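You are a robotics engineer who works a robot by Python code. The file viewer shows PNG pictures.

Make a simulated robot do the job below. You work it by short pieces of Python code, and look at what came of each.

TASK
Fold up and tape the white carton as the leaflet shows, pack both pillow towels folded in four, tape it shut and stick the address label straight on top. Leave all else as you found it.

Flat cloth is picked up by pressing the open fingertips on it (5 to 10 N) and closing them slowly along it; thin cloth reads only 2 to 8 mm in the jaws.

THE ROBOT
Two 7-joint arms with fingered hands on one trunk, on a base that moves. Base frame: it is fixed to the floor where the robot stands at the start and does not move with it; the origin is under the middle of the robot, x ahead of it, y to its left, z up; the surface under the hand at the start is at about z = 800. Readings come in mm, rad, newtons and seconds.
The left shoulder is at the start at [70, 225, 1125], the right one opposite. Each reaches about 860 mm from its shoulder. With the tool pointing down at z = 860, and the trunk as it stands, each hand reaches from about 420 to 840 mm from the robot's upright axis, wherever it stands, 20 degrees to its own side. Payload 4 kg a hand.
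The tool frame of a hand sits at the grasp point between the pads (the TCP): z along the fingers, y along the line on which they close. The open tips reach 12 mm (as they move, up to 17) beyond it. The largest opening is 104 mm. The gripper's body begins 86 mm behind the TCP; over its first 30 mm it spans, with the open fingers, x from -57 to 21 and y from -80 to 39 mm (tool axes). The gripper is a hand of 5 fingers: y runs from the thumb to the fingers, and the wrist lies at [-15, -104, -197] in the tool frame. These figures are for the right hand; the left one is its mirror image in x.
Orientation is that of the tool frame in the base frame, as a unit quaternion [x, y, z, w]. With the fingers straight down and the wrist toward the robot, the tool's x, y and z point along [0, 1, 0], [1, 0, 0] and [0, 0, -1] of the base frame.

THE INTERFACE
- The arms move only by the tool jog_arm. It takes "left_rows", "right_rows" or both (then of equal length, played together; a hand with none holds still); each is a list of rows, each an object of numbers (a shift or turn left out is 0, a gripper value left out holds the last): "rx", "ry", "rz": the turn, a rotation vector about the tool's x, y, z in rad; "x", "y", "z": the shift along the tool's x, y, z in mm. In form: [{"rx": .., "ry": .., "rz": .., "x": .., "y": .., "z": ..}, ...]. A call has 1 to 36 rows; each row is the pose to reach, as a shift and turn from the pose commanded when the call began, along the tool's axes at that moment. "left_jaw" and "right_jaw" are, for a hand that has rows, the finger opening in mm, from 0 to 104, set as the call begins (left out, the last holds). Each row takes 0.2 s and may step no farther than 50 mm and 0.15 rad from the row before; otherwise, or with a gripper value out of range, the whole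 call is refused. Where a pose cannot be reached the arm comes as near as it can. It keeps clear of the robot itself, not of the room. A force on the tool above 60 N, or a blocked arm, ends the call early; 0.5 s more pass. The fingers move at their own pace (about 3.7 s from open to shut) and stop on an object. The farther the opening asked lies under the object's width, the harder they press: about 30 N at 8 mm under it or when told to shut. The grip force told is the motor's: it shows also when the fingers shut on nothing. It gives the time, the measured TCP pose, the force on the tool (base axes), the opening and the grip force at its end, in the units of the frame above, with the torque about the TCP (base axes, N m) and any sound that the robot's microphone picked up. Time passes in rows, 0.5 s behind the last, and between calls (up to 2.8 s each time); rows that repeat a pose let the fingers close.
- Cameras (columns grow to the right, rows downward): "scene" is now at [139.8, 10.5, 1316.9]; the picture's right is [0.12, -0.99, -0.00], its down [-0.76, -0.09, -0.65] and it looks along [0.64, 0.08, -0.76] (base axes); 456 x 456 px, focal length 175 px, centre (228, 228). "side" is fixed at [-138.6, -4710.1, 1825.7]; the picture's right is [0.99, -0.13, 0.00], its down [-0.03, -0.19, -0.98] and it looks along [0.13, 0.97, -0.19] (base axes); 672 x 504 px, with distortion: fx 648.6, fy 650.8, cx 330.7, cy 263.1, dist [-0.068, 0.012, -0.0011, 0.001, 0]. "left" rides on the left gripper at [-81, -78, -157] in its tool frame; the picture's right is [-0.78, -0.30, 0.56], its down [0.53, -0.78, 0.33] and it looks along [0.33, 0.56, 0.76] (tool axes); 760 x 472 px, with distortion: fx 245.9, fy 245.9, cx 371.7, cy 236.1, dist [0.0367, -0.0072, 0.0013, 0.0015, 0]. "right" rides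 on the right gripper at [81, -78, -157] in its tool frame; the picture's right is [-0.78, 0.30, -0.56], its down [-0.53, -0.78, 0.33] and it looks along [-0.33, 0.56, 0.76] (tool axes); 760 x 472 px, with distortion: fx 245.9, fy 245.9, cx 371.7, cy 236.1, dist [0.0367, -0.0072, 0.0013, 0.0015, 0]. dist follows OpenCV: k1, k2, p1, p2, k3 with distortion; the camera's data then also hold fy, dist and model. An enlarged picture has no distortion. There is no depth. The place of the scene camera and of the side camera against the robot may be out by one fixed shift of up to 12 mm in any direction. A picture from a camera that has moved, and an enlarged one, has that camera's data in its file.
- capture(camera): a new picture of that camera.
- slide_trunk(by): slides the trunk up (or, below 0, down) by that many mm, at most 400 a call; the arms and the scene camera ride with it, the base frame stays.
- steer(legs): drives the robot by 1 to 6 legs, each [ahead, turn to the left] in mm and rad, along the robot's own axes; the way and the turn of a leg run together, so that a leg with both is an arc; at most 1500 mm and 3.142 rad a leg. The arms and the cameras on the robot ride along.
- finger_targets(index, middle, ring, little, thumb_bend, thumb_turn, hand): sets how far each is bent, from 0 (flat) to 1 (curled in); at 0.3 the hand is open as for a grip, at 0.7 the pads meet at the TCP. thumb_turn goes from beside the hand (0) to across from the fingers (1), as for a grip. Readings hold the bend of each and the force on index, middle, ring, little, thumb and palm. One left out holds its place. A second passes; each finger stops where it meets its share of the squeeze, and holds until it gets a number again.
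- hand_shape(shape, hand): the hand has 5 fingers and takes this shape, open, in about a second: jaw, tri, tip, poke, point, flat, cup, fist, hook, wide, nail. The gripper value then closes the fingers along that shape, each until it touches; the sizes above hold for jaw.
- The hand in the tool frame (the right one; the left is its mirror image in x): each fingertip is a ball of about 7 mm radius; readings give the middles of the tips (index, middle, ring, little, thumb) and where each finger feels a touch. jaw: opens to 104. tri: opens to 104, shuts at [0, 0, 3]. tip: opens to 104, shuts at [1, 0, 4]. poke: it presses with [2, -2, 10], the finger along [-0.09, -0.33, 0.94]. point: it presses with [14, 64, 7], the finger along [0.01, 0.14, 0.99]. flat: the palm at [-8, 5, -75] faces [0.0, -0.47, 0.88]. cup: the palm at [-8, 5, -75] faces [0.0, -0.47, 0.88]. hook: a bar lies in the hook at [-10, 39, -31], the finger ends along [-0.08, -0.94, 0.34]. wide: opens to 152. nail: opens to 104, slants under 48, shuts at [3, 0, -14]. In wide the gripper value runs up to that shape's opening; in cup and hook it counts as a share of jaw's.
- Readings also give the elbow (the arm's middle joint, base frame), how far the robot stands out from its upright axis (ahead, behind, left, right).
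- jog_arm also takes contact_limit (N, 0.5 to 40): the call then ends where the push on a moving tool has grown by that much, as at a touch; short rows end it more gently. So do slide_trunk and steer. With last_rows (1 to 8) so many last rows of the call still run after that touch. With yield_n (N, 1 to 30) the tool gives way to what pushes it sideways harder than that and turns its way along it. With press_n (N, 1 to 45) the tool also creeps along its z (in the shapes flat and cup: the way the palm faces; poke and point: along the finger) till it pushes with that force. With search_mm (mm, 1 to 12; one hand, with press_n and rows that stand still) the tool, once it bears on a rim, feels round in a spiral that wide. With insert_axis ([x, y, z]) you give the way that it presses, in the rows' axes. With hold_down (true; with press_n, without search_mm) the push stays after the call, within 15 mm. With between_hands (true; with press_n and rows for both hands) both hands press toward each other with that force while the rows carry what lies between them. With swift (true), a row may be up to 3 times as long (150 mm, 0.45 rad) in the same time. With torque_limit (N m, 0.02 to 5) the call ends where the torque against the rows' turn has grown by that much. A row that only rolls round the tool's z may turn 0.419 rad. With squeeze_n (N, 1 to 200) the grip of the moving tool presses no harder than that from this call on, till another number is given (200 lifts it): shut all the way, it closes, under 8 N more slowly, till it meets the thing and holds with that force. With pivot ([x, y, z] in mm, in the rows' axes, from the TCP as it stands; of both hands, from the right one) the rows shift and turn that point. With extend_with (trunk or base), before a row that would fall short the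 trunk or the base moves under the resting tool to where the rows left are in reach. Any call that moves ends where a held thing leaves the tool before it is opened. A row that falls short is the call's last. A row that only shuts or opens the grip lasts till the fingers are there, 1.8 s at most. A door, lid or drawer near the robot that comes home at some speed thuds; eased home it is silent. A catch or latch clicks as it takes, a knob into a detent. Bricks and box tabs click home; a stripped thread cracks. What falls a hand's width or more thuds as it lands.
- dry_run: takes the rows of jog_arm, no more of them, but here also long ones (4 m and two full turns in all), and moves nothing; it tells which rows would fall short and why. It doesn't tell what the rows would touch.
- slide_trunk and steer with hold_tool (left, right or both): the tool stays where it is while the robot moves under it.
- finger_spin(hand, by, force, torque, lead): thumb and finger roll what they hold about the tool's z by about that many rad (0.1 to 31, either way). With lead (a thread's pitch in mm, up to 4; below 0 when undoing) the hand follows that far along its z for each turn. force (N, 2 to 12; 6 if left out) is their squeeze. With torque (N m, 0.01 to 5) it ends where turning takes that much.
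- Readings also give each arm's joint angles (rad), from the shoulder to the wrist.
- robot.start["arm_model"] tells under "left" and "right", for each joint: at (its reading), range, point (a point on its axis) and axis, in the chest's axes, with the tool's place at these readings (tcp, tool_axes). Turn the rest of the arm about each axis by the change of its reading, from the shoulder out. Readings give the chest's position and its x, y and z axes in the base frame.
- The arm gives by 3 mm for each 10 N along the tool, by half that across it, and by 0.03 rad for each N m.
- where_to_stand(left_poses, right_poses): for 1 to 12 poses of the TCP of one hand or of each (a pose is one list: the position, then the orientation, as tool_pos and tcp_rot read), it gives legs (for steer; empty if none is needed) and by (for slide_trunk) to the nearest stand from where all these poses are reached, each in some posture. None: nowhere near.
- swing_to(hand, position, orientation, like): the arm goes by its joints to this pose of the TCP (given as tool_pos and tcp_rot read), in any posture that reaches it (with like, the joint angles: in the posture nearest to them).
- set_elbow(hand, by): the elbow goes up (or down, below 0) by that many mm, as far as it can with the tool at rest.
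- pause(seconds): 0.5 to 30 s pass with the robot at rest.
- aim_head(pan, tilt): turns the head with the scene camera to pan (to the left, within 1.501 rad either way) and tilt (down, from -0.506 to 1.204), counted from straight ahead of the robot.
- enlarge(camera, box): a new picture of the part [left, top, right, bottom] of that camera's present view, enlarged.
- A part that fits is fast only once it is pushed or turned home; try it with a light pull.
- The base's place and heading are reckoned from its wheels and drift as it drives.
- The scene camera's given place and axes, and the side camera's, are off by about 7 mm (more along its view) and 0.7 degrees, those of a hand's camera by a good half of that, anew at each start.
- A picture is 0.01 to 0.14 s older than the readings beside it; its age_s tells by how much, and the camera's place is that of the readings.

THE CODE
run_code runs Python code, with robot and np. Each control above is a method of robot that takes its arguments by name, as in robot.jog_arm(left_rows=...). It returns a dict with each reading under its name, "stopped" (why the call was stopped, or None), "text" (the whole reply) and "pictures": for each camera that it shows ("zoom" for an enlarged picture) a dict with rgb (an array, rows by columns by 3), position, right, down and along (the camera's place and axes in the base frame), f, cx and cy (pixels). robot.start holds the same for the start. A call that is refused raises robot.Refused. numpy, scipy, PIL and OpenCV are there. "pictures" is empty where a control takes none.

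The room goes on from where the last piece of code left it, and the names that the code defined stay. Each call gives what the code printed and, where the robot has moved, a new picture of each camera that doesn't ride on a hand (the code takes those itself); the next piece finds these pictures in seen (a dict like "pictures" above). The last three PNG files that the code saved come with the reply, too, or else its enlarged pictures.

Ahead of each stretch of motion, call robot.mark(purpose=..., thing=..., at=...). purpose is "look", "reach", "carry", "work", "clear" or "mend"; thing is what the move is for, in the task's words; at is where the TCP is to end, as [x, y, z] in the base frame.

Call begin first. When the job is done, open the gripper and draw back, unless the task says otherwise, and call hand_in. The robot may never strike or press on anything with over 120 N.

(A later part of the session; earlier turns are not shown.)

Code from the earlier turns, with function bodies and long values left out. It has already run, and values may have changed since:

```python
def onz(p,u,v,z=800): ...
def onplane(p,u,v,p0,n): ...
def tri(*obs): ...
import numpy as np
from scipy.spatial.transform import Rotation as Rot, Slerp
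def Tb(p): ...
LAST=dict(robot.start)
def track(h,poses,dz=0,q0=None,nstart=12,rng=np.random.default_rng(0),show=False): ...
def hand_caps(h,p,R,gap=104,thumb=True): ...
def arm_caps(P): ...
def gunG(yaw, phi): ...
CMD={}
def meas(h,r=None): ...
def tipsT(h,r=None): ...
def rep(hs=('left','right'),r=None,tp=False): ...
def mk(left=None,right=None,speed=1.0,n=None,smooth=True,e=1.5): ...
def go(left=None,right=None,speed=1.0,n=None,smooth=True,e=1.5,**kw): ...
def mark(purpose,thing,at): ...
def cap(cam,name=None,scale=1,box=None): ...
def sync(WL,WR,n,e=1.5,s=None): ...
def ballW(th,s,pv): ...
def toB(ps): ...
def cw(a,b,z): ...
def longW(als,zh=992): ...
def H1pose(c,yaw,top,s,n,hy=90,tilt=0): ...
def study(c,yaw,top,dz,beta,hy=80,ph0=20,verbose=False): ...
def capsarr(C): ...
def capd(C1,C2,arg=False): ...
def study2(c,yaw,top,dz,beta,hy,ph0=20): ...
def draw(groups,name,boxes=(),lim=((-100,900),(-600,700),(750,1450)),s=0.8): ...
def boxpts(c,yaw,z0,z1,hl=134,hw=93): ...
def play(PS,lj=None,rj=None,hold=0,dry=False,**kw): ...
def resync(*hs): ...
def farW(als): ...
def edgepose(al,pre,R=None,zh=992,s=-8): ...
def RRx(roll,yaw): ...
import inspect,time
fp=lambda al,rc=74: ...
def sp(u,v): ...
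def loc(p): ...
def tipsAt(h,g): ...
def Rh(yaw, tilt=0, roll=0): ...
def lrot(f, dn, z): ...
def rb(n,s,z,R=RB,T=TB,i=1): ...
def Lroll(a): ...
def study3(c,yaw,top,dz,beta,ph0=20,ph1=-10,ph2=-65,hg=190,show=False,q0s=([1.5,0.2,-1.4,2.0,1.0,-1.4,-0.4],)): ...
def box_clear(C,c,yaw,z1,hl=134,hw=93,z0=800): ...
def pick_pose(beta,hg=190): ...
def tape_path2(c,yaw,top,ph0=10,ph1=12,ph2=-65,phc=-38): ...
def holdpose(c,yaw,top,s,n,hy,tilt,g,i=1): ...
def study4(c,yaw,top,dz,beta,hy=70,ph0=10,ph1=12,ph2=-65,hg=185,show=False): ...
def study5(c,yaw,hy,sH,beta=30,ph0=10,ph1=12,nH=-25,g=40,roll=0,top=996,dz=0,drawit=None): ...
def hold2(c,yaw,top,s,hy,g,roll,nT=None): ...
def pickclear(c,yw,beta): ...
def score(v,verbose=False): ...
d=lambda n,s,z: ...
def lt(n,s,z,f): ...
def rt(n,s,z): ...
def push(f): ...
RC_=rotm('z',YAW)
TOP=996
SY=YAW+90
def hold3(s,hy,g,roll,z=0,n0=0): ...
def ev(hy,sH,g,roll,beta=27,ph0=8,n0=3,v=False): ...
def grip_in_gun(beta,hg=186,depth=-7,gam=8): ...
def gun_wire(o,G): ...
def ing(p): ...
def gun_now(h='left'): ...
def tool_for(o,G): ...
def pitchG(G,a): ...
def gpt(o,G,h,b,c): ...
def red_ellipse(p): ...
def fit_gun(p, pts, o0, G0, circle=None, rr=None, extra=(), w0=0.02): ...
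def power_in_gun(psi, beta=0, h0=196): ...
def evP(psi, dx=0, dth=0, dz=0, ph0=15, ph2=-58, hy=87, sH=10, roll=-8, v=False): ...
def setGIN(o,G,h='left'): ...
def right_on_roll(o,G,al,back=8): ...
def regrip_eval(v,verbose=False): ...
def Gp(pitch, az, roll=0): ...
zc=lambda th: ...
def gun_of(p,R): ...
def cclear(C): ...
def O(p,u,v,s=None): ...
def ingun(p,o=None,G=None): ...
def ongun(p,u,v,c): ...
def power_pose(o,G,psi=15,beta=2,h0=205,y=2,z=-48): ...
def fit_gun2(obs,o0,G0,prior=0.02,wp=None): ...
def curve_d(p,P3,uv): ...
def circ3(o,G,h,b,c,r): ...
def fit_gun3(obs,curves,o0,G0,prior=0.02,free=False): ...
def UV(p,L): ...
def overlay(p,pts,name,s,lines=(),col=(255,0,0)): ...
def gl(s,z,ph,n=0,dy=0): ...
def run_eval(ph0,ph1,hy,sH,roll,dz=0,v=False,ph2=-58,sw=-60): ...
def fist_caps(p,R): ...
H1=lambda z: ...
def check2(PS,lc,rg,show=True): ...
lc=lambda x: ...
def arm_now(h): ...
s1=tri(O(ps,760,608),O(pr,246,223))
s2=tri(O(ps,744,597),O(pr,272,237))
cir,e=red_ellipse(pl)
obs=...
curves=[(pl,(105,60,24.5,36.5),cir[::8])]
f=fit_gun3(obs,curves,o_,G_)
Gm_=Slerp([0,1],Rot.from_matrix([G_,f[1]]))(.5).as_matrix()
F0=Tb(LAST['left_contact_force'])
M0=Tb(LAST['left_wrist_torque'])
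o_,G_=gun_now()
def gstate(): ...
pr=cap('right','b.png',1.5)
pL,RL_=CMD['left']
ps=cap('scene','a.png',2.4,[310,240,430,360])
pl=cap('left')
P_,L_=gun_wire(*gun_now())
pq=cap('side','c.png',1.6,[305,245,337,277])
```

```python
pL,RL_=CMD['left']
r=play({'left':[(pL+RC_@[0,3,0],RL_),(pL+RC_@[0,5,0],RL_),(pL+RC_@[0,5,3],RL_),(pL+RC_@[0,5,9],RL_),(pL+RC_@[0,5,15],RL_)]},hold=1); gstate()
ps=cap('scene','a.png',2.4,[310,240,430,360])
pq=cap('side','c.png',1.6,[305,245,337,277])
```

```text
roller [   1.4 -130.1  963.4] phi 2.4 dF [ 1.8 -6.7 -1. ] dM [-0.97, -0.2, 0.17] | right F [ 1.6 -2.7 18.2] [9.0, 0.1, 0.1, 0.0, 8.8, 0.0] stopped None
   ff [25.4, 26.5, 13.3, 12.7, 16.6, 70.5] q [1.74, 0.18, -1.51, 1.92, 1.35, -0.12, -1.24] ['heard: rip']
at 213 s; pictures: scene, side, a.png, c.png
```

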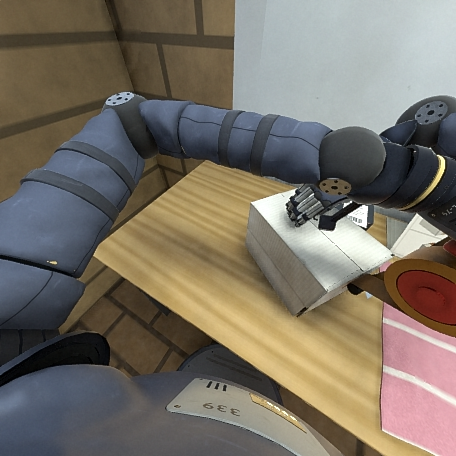

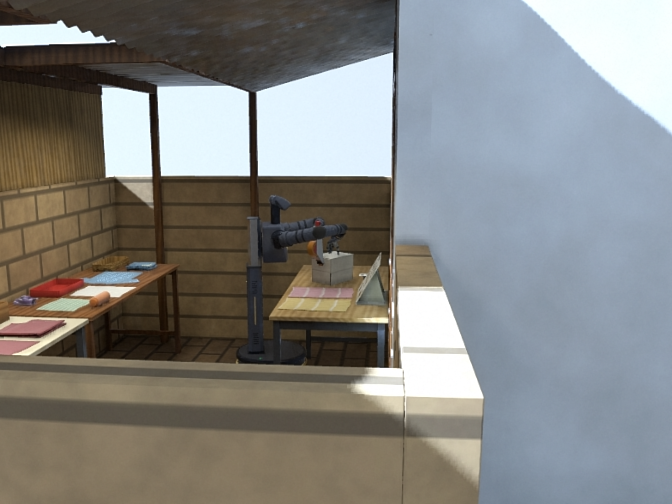

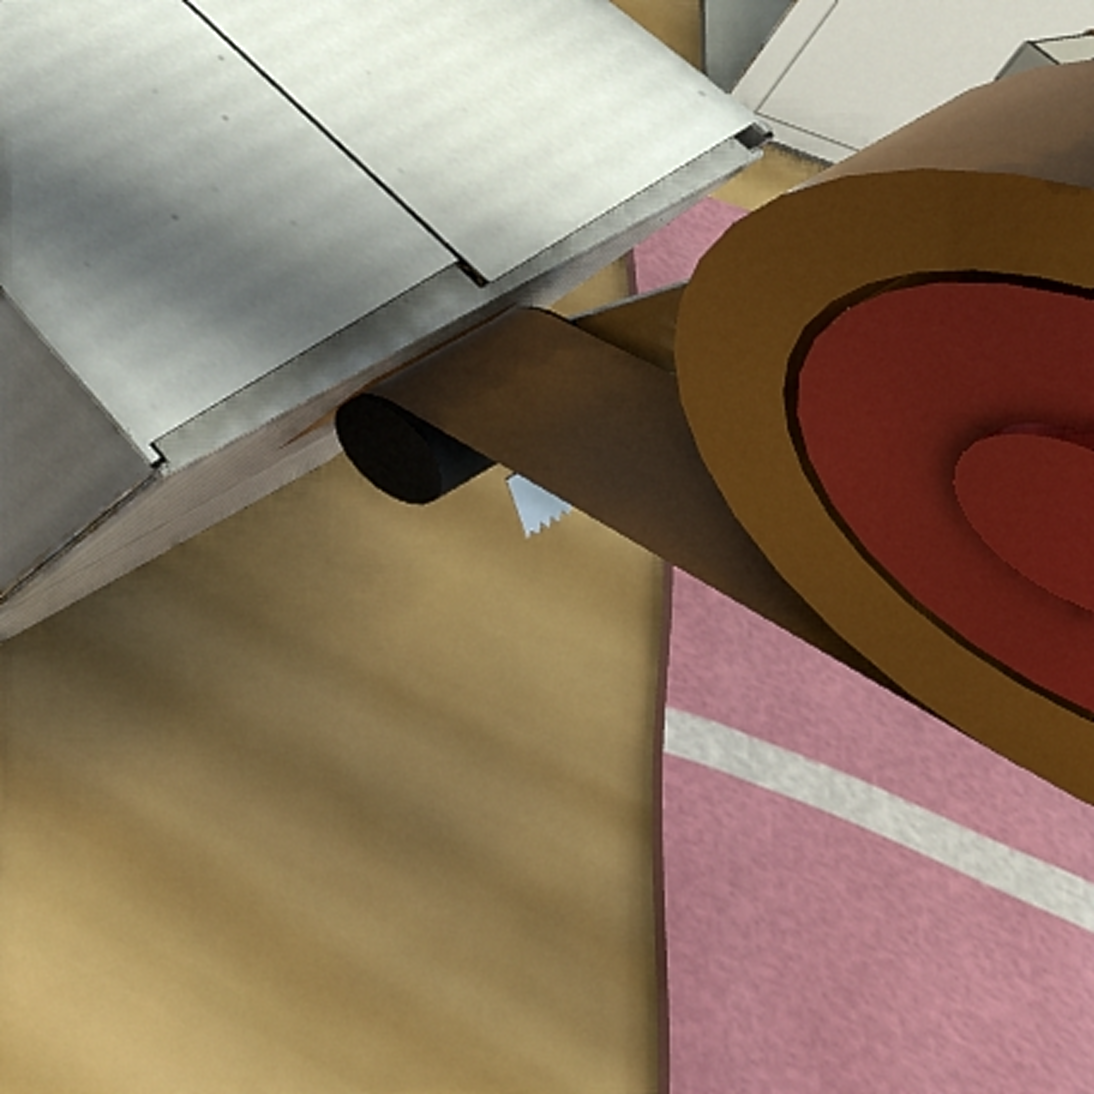

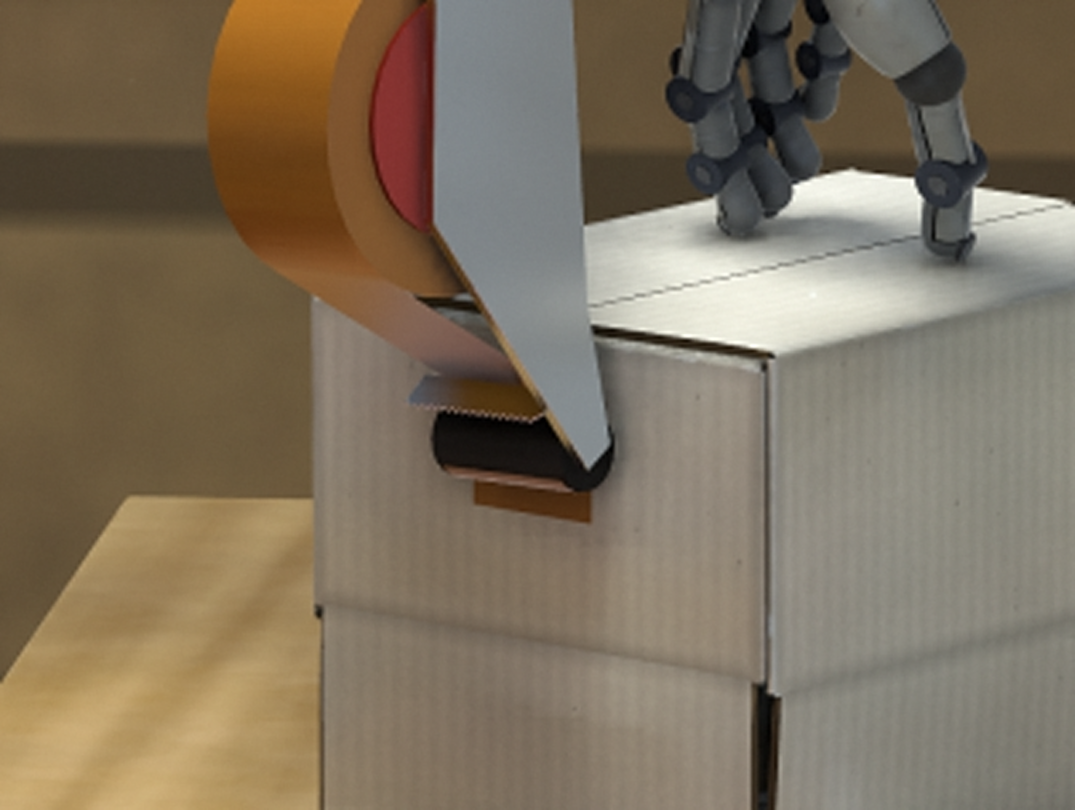

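```python
def gcmd():
    o,G=gun_of(*CMD['left']); l=RC_.T@G; return loc(o).round(1),round(np.degrees(np.arctan2(l[1,0],-l[2,0])),1)
print(gcmd())
def gt(s,z,ph,n=1.0): return tool_for(cw(n,s,z),gunG(SY,ph)[0])
W=[gt(-125.5,978,4),gt(-125.5,991,4.5),gt(-124,998,5),gt(-120,1002.5,6),gt(-112,1004.5,7),gt(-100,1004.5,8)]
PS=sync(W,None,10,e=1.0,s=[0,1,2,2.9,3.8,4.7,5.6])
r=play(PS,hold=1); gstate()
ps=cap('scene','a.png',2.4,[290,210,410,330])
pr=cap('right','b.png',1.5)
pq=cap('side','c.png',1.6,[305,240,345,280])
```

```text
(array([   0.8, -124.5,  961.5]), np.float64(4.1))
roller [  -2.8 -113.5 1009.2] phi 5.2 dF [  2.7 -11.7   8.2] dM [-1.29, 0.21, 0.57] | right F [ 1.9 -2.2 18.3] [10.0, 0.1, 0.0, 0.0, 7.7, 0.1] stopped None
   ff [28.1, 29.8, 13.1, 12.8, 13.5, 83.4] q [1.82, 0.2, -1.43, 1.88, 1.75, -0.22, -1.57] ['heard: rip']
at 215 s; pictures: scene, side, a.png, b.png, c.png
```

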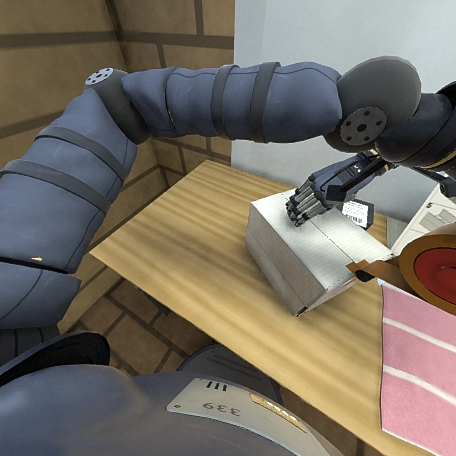

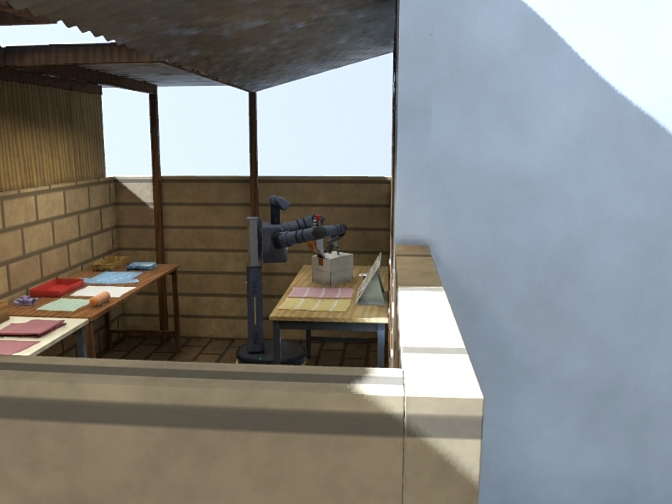

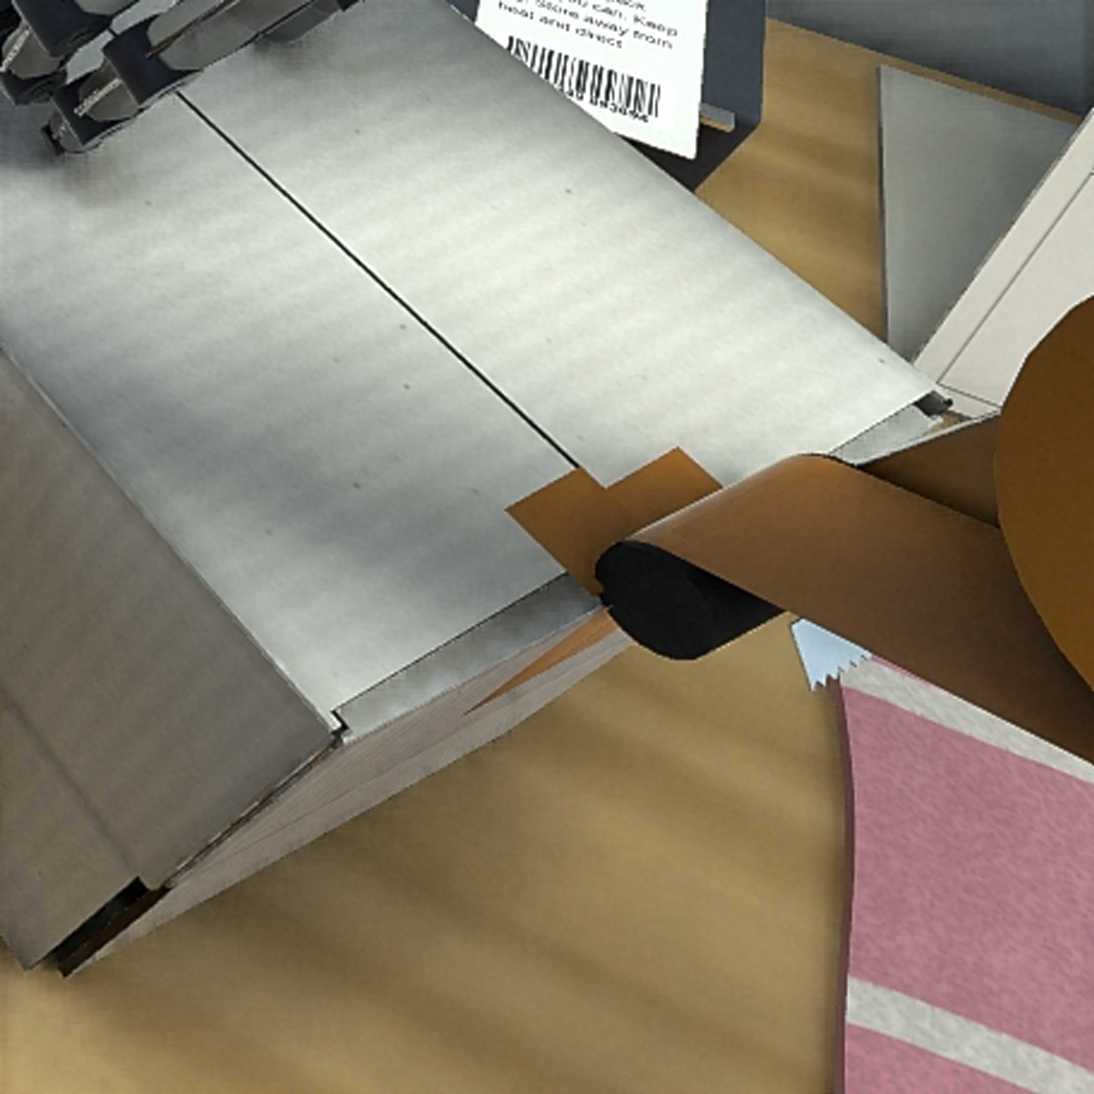

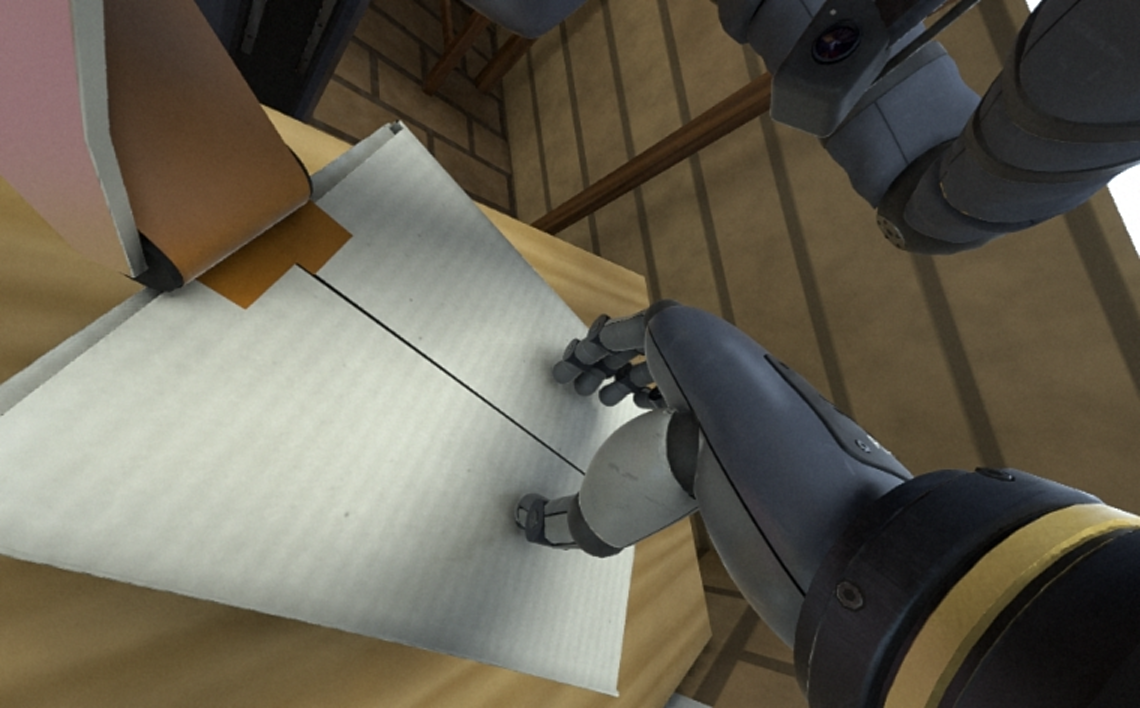

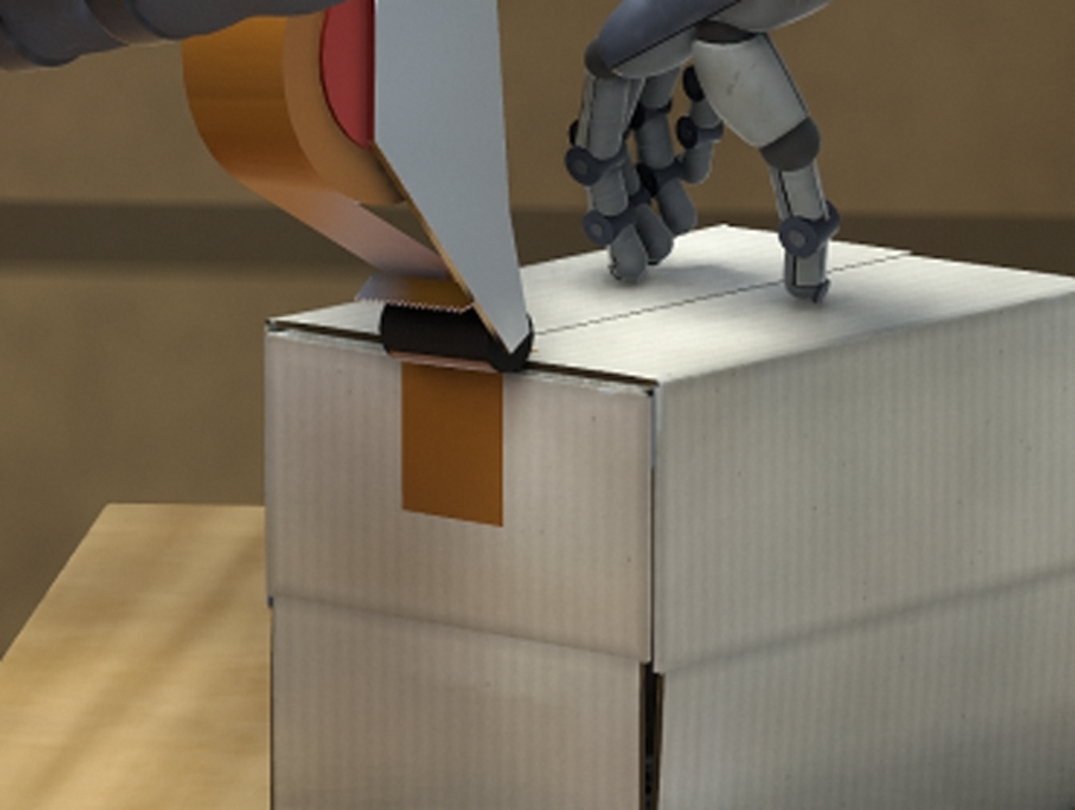

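```python
pl=cap('left'); cir,e=red_ellipse(pl)
obs=[(ps,(0,0,26),(651,600)),(ps,(12,25,24),(813,690)),(pq,(12,25,24),(357,300)),(pq,(12,25,-24),(462,309)),(pq,(77,56,-29.5),(375,145)),(pr,(0,0,-26),(152,263))]
curves=[(pl,(105,60,24.5,36.5),cir[::8])]
o_,G_=gun_now()
f=fit_gun3(obs,curves,o_,G_); print(f[2:]); l=RC_.T@f[1]; print(loc(o_),loc(f[0]),l.round(3).tolist(),np.degrees(np.arctan2(l[1,0],-l[2,0])))
print(gcmd())
print('tape front',loc(onz(*O(pr,353,236),996)),loc(onz(*O(pr,316,275),996)),loc(onz(*O(pr,297,263),996)),loc(onz(*O(pr,246,308),996)))
print('seam',loc(onz(*O(pr,583,472),996)),'NR',loc(tri(O(ps,336,722),O(pr,398,122))[0]),'FR',loc(tri(O(ps,950,401),O(pq,660,384))[0]))
print('tail end',loc(onplane(*O(pq,402,509),cw(0,-131.5,0),RC_[:,1])) if 0 else '')
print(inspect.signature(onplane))
```

```text
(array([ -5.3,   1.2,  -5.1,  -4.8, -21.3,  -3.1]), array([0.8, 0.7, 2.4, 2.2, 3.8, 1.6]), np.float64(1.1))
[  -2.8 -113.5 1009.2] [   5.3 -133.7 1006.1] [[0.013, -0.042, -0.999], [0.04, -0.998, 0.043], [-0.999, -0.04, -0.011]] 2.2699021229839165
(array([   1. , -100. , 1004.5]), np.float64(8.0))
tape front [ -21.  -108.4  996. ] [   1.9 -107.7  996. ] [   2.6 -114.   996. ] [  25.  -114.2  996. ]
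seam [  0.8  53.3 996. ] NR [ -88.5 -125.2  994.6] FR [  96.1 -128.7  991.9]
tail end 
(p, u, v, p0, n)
at 215 s; pictures: none, as the robot has not moved
```

```python
W=[gt(-110,1006,8,0),gt(-112,1008,8,-1),gt(-108,1008,8,-1),gt(-98,1007,9,-1),gt(-85,1006.5,10,-1),gt(-72,1006.5,10,-1)]
r=play({'left':W},hold=1); gstate()
print(capd(lc(meas('left')),arm_now('right')+hand_caps('right',*meas('right'),66),True), capd(arm_now('left')[1:],arm_now('right')+hand_caps('right',*meas('right'),66),True))
ps=cap('scene','a.png',2.4,[280,200,400,320])
pr=cap('right','b.png',1.5)
pq=cap('side','c.png',1.6,[305,235,345,275])
```

```text
roller [  -5.6  -70.7 1013.2] phi 10.6 dF [ 0.3 -3.5  8.9] dM [0.48, 0.39, 0.3] | right F [ 1.8 -2.7 17.2] [9.5, 0.0, 0.1, 0.0, 7.1, 0.0] stopped None
   ff [27.9, 29.1, 12.6, 13.1, 14.8, 60.7] q [1.78, 0.23, -1.37, 1.87, 1.84, -0.37, -1.74] ['heard: rip']
(np.float64(23.98683707588826), (np.int64(27), np.int64(1))) (np.float64(118.08249878111033), (np.int64(0), np.int64(3)))
at 217 s; pictures: scene, side, a.png, b.png, c.png
```

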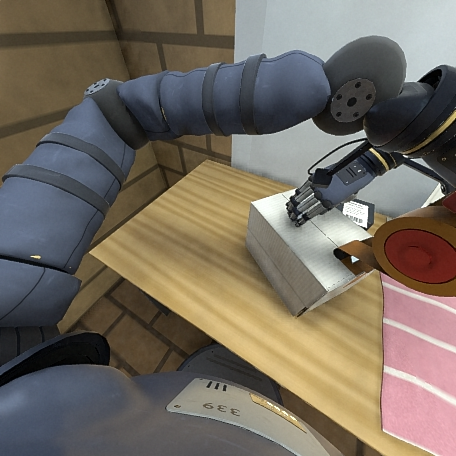

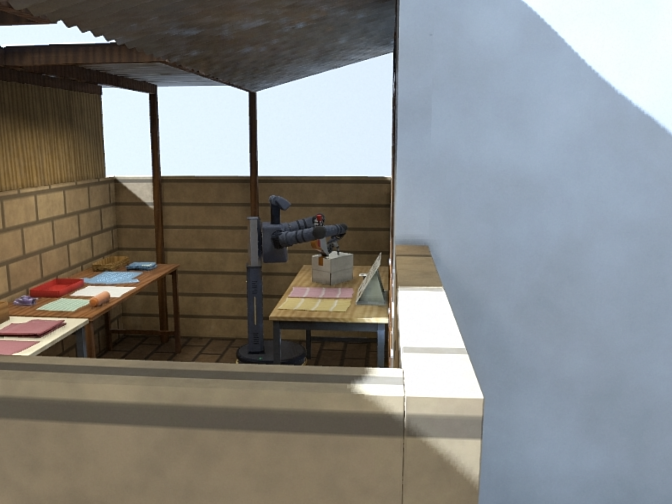

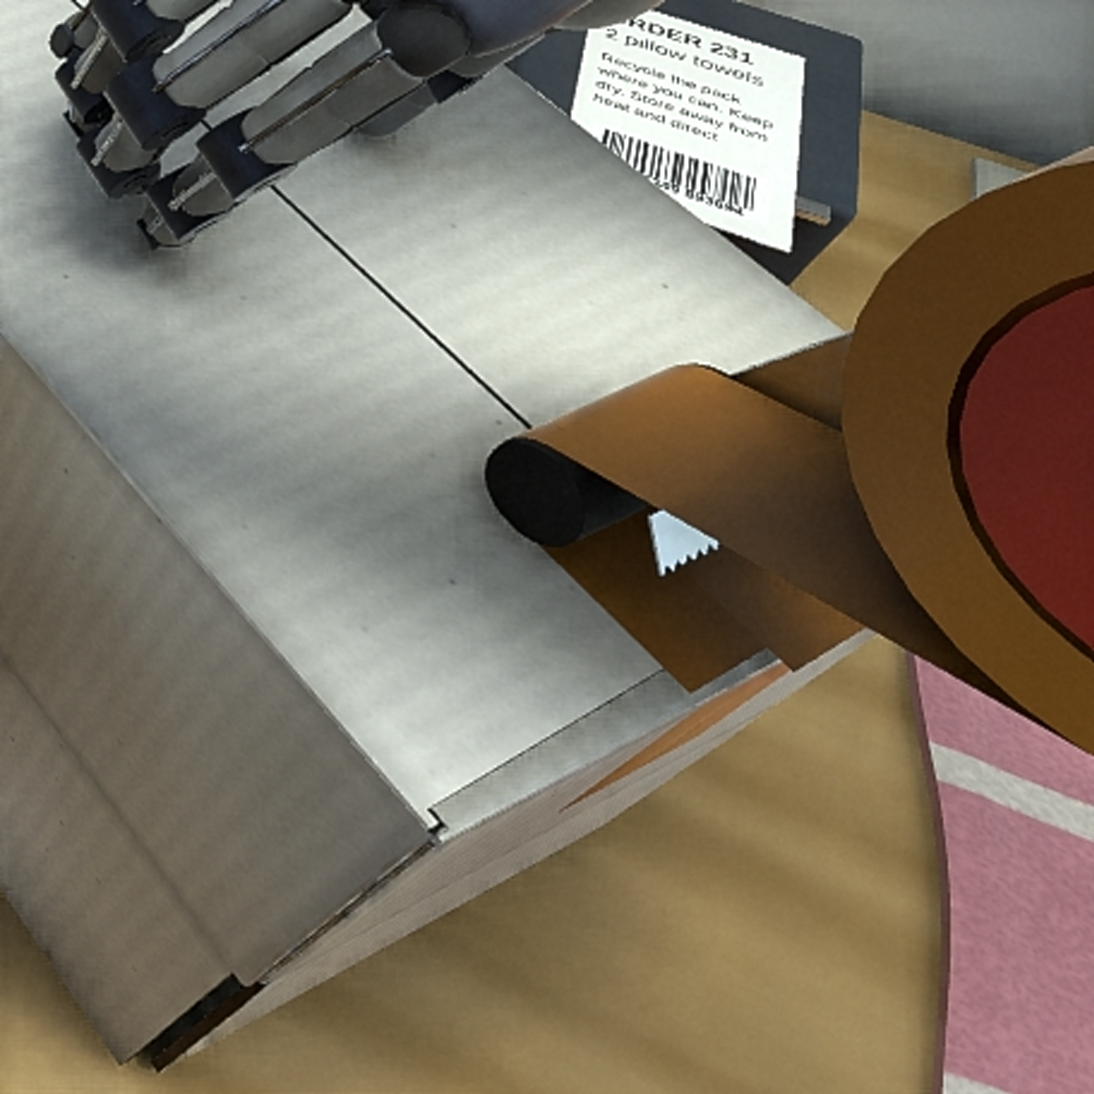

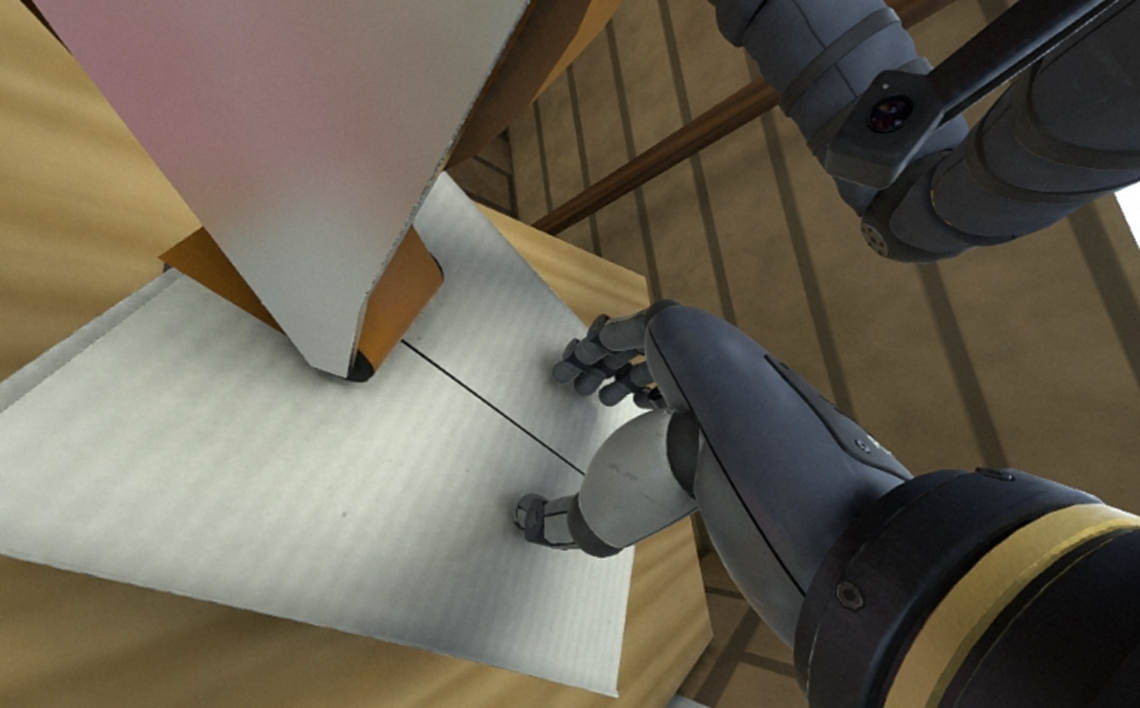

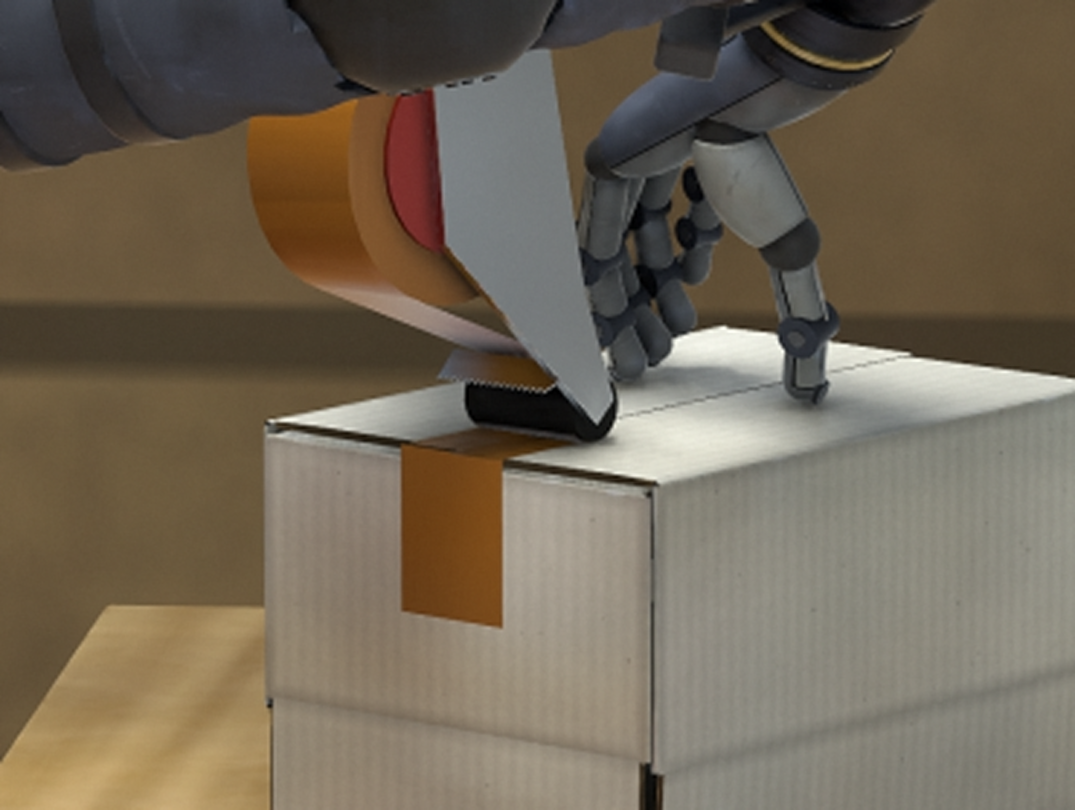

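```python
CC=cw(1,1,0); CC[2]=0
R3=Rh(SY+24,25); T3=tipsAt('right',45)
def H3(z=0,dn=0,ds=0):
    p=cw(78+dn,-141+ds,0)-R3@T3[4]; p[2]=TOP+7+z-min((R3@t)[2] for t in T3[:3]); return p,R3
print([loc(H3()[0]+R3@t).round() for t in T3])
pR,RR_=meas('right')[0],CMD['right'][1]; CMD['right']=(pR-[0,0,5.4],RR_); Sr=Slerp([0,1],Rot.from_matrix([RR_,R3]))
WR=[(pR+[0,0,28]+RC_@[8,0,0],RR_),(cw(105,10,1045),Sr(.15).as_matrix()),(cw(135,-60,1040),Sr(.55).as_matrix()),H3(30,22,-8),H3(10,3,-6),H3(0)]
PSr=mk(right=WR,n=15)
QR,ER,PR_,mR=track('right',toB(PSr['right']),q0=np.array(LAST['right_joint angles'])); print(QR[-1].round(2).tolist(),ER.max().round(1),round(mR,2))
CL=lc(meas('left'))+arm_now('left')[1:]+[(gpt(*gun_now(),h,b,-28),gpt(*gun_now(),h2,b2,-28),4) for h,b,h2,b2 in ((0,0,181,16),(0,0,77,56),(77,56,181,62),(40,20,181,40))]
print([(round(d),int(a[0]),int(a[1])) for d,a in (capd(CL,hand_caps('right',*b,50)+arm_caps([Tb(x) for x in P]),True) for b,P in zip(PSr['right'],PR_))])
print([round(box_clear(hand_caps('right',*b,45),CC,SY,996)) for b in PSr['right']])
play(PSr,dry=True);
```

```text
[array([  50.,  -94., 1003.]), array([  66.,  -87., 1003.]), array([  81.,  -81., 1007.]), array([  97.,  -78., 1019.]), array([  78., -141.,  979.])]
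[1.48, 1.54, -1.47, 2.17, -0.8, 0.73, 2.24] 0.0 0.35
[(24, 27, 24), (37, 27, 24), (62, 27, 24), (80, 1, 5), (78, 29, 6), (73, 29, 6), (71, 29, 6), (70, 29, 6), (70, 29, 6), (64, 29, 6), (56, 29, 6), (46, 29, 6), (37, 32, 5), (15, 30, 5), (13, 30, 5)]
[5, 31, 34, 39, 41, 41, 42, 43, 43, 41, 39, 28, 15, 6, 0]
dry 15 rows: every row is in reach
at 217 s; pictures: scene, side
```

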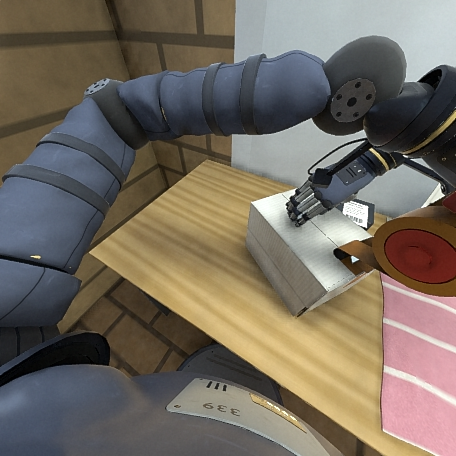

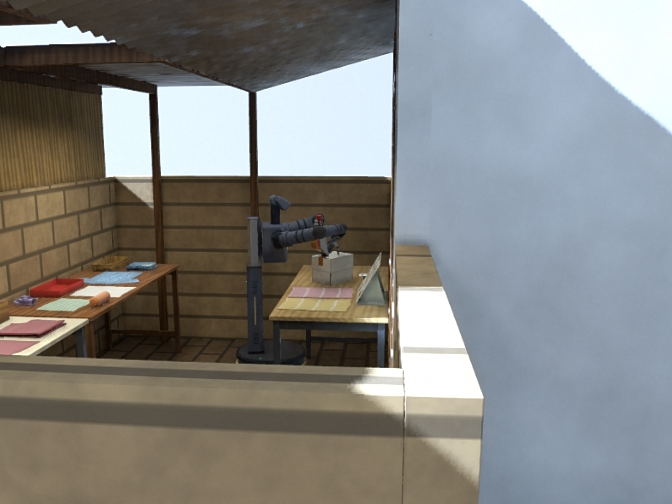

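```python
mark('work','white carton: hold it while taping',H3()[0])
r=play(PSr,rj=45); rep(['right']); print([loc(t).round() for t in tipsT('right')]); gstate()
ps=cap('scene','a.png',2.4,[226,160,426,360])
pr=cap('right','b.png',1.5)
pq=cap('side','c.png',1.6,[298,228,362,292])
```

```text
t 218.7 stopped: stopped in row 3 (right hand): the held thing left the tool; the commanded pose is now the measured one chest z 1125.6 {}
  right tcp [ 519.1   -4.7 1037.7] err [ 1.2  1.  -4. ] aerr 0.008 F [ 1.4 -1.3  0.5] M [0.27, 0.33, -0.02] gap 41.5 grip 0.0 ff [0.0, 0.1, 0.1, 0.0, 0.1, 0.0]
    q [1.9, 0.71, -1.76, 1.51, -0.63, 1.35, 1.52] elb [ 401. -350. 1208.]
  >> right joints allow a turn about the tool's z of: [1.222, -2.269]
  >> stops so far: 1, the hardest at 68 N
  >> stopped in row 3 (right hand): the held thing left the tool; the commanded pose is now the measured one
[array([  23.,   18., 1034.]), array([  24.,   34., 1038.]), array([  24.,   50., 1045.]), array([  23.,   61., 1063.]), array([  82.,   19., 1033.])]
roller [  -6.2  -67.4 1013.1] phi 11.1 dF [ 0.  -3.3  1.3] dM [0.26, -0.04, 0.39] | right F [ 1.9 -0.3  0.5] [0.0, 0.1, 0.1, 0.0, 0.1, 0.0] stopped stopped in row 3 (right hand): the held thing left the tool; the commanded pose is now the measured one
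   ff [30.7, 23.8, 12.6, 13.1, 13.3, 60.0] q [1.78, 0.23, -1.36, 1.87, 1.85, -0.38, -1.74] ['stopped in row 3 (right hand): the held thing left the tool; the commanded pose is now the measured one']
at 219 s; pictures: scene, side, a.png, b.png, c.png
```

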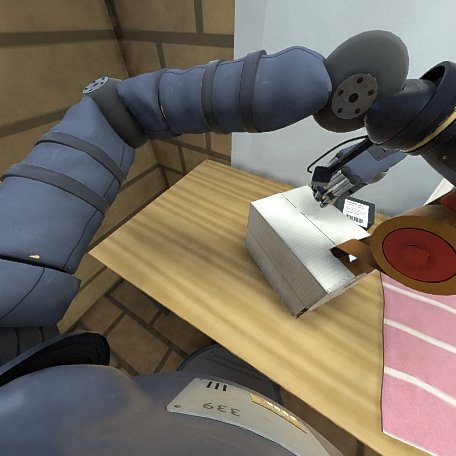

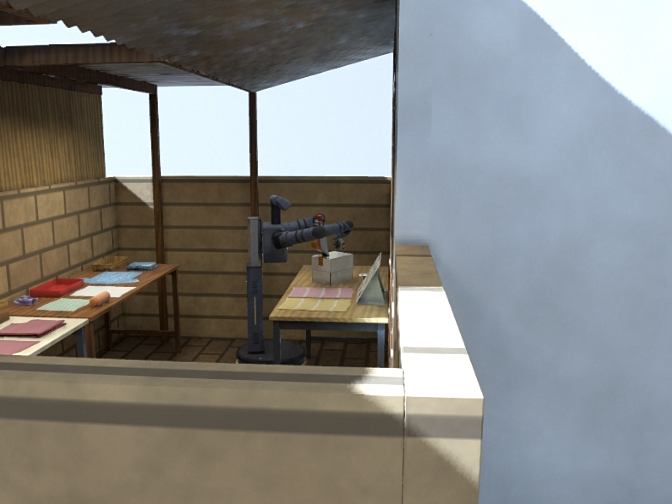

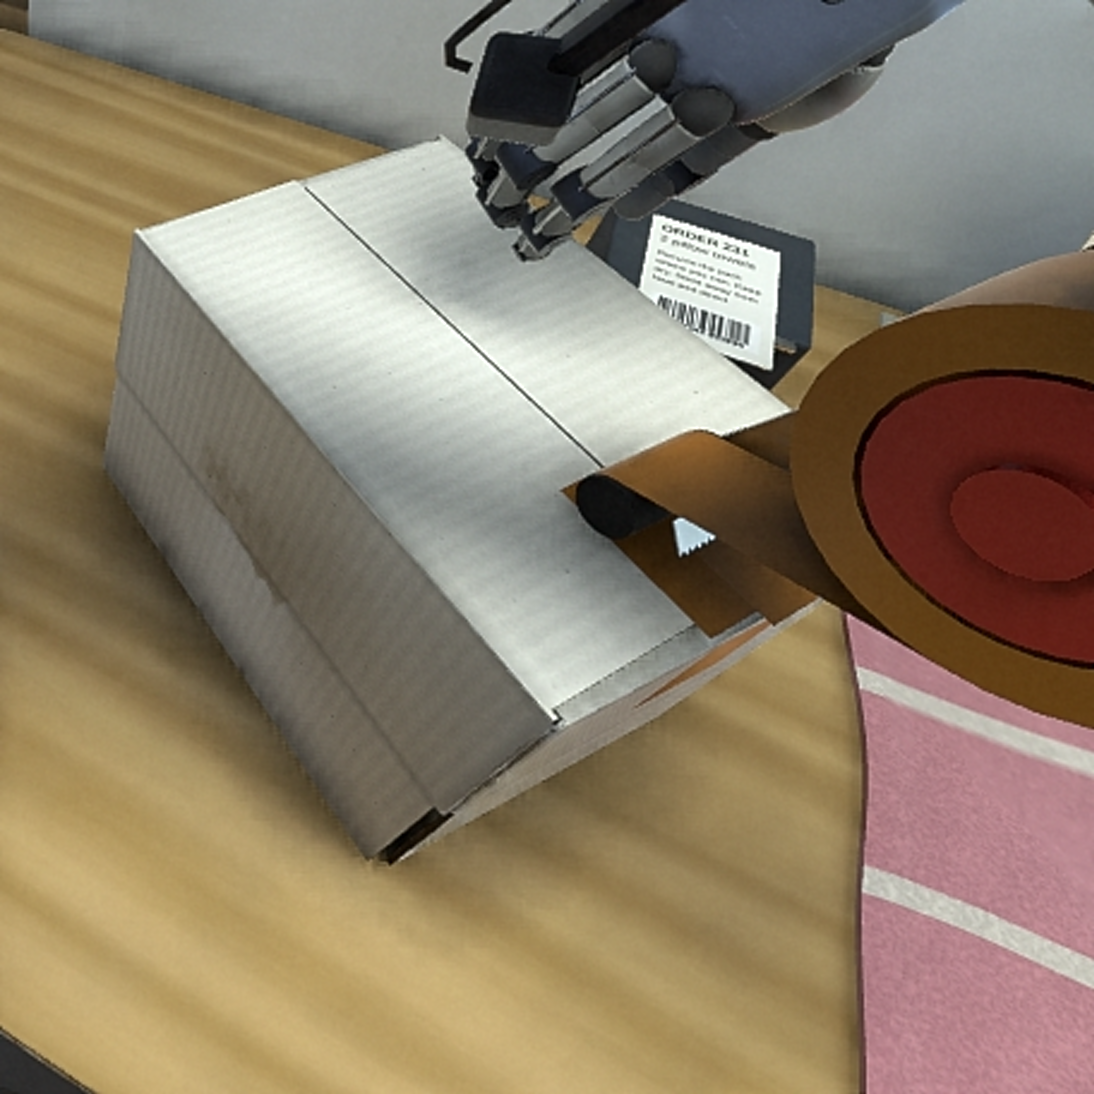

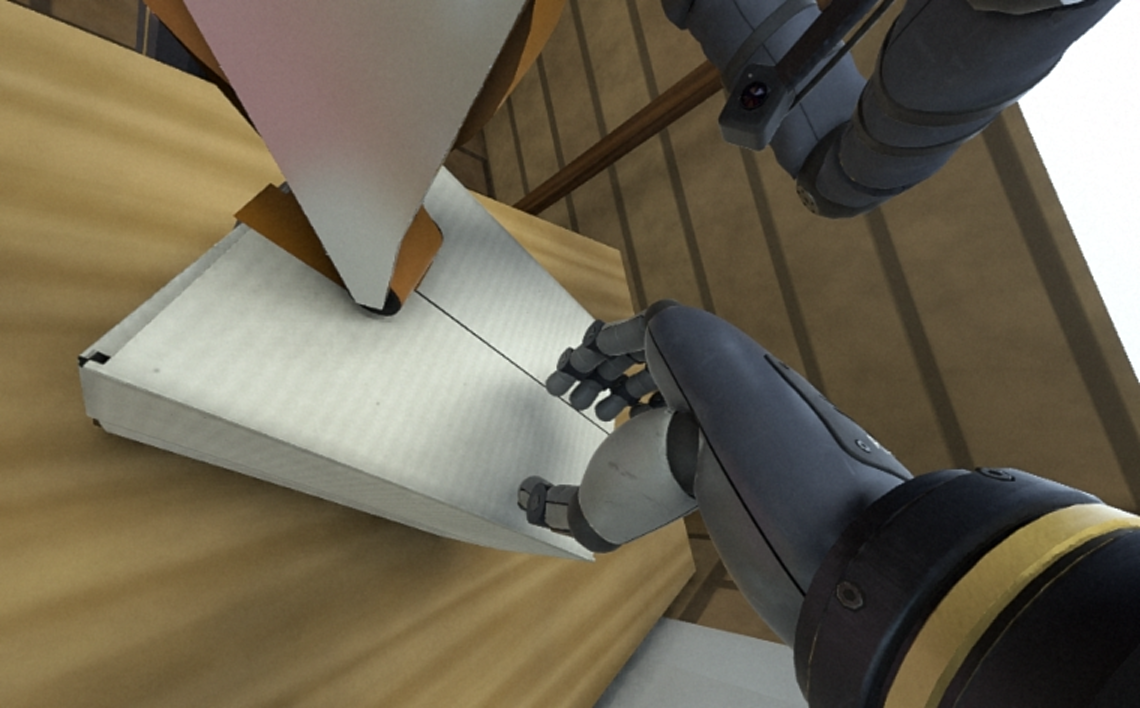

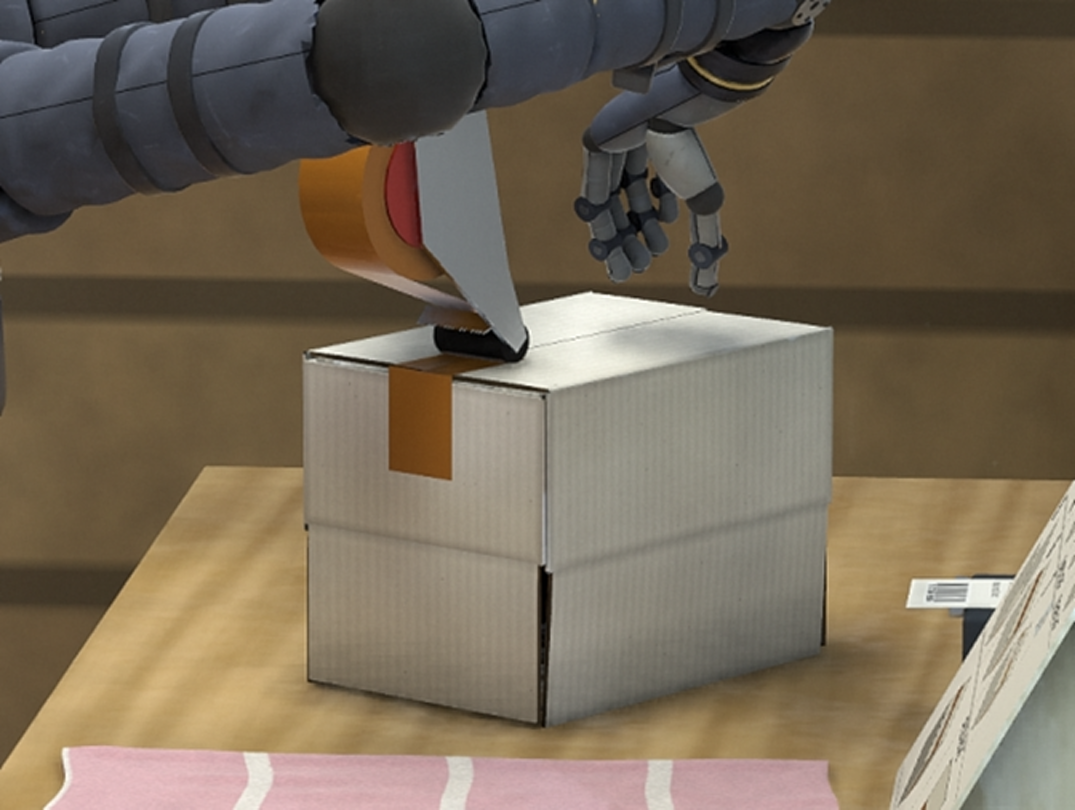

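```python
resync()
pR,RR_=CMD['right']; Sr=Slerp([0,1],Rot.from_matrix([RR_,R3]))
WR=[(cw(112,-5,1042),Sr(.15).as_matrix()),(cw(132,-65,1038),Sr(.55).as_matrix()),H3(30,22,-8),H3(10,3,-6),H3(-2)]
r=go(right=WR,n=11); rep(['right']); print([loc(t).round() for t in tipsT('right')])
if not r['stopped']:
    r=play({'right':[CMD['right']]*3},press_n=16,hold_down=True); rep(['right']); print([loc(t).round() for t in tipsT('right')]); gstate()
ps=cap('scene','a.png',2.4,[226,160,426,360])
pr=cap('right','b.png',1.5)
pq=cap('side','c.png',1.6,[298,228,362,292])
```

```text
t 221.4 stopped: None chest z 1125.7 {}
  right tcp [ 452.5 -127.5  992.3] err [-0.9 -0.6  0.1] aerr 0.006 F [ 2.1 -2.   1. ] M [0.01, 0.5, 0.3] gap 42.1 grip 0.0 ff [0.0, 0.0, 0.0, 0.0, 0.4, 0.0]
    q [1.84, 1.54, -1.84, 2.17, -0.79, 0.71, 2.22] elb [ 211. -522. 1128.]
  >> right joints allow a turn about the tool's z of: [0.349, -2.793]
  >> stops so far: 1, the hardest at 68 N
[array([  51.,  -95., 1001.]), array([  66.,  -88., 1001.]), array([  81.,  -81., 1005.]), array([  96.,  -79., 1018.]), array([  78., -142.,  977.])]
t 222.5 stopped: None chest z 1125.8 {}
  right tcp [ 453.  -125.7  991.3] err [-0.1 -2.   3.5] aerr 0.010 F [-0.2 -6.8 11.5] M [0.21, 0.39, 0.2] gap 46.2 grip 0.2 ff [0.1, 9.9, 0.0, 0.1, 2.4, 0.1]
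    q [1.83, 1.54, -1.84, 2.17, -0.78, 0.7, 2.21] elb [ 213. -521. 1128.]
  >> right joints allow a turn about the tool's z of: [0.349, -2.793]
  >> stops so far: 1, the hardest at 68 N
[array([  50.,  -93., 1000.]), array([  65.,  -87., 1001.]), array([  81.,  -80., 1004.]), array([  95.,  -77., 1018.]), array([  77., -142.,  975.])]
roller [  -5.9  -69.6 1013.1] phi 11.1 dF [ 1.1 -0.3  0.2] dM [0.04, -0.16, 0.01] | right F [ 3.7 -5.7 11.5] [0.1, 9.9, 0.0, 0.1, 2.4, 0.1] stopped None
   ff [30.9, 22.9, 12.5, 13.3, 13.2, 58.9] q [1.78, 0.23, -1.36, 1.87, 1.84, -0.38, -1.74] []
at 223 s; pictures: scene, side, a.png, b.png, c.png
```

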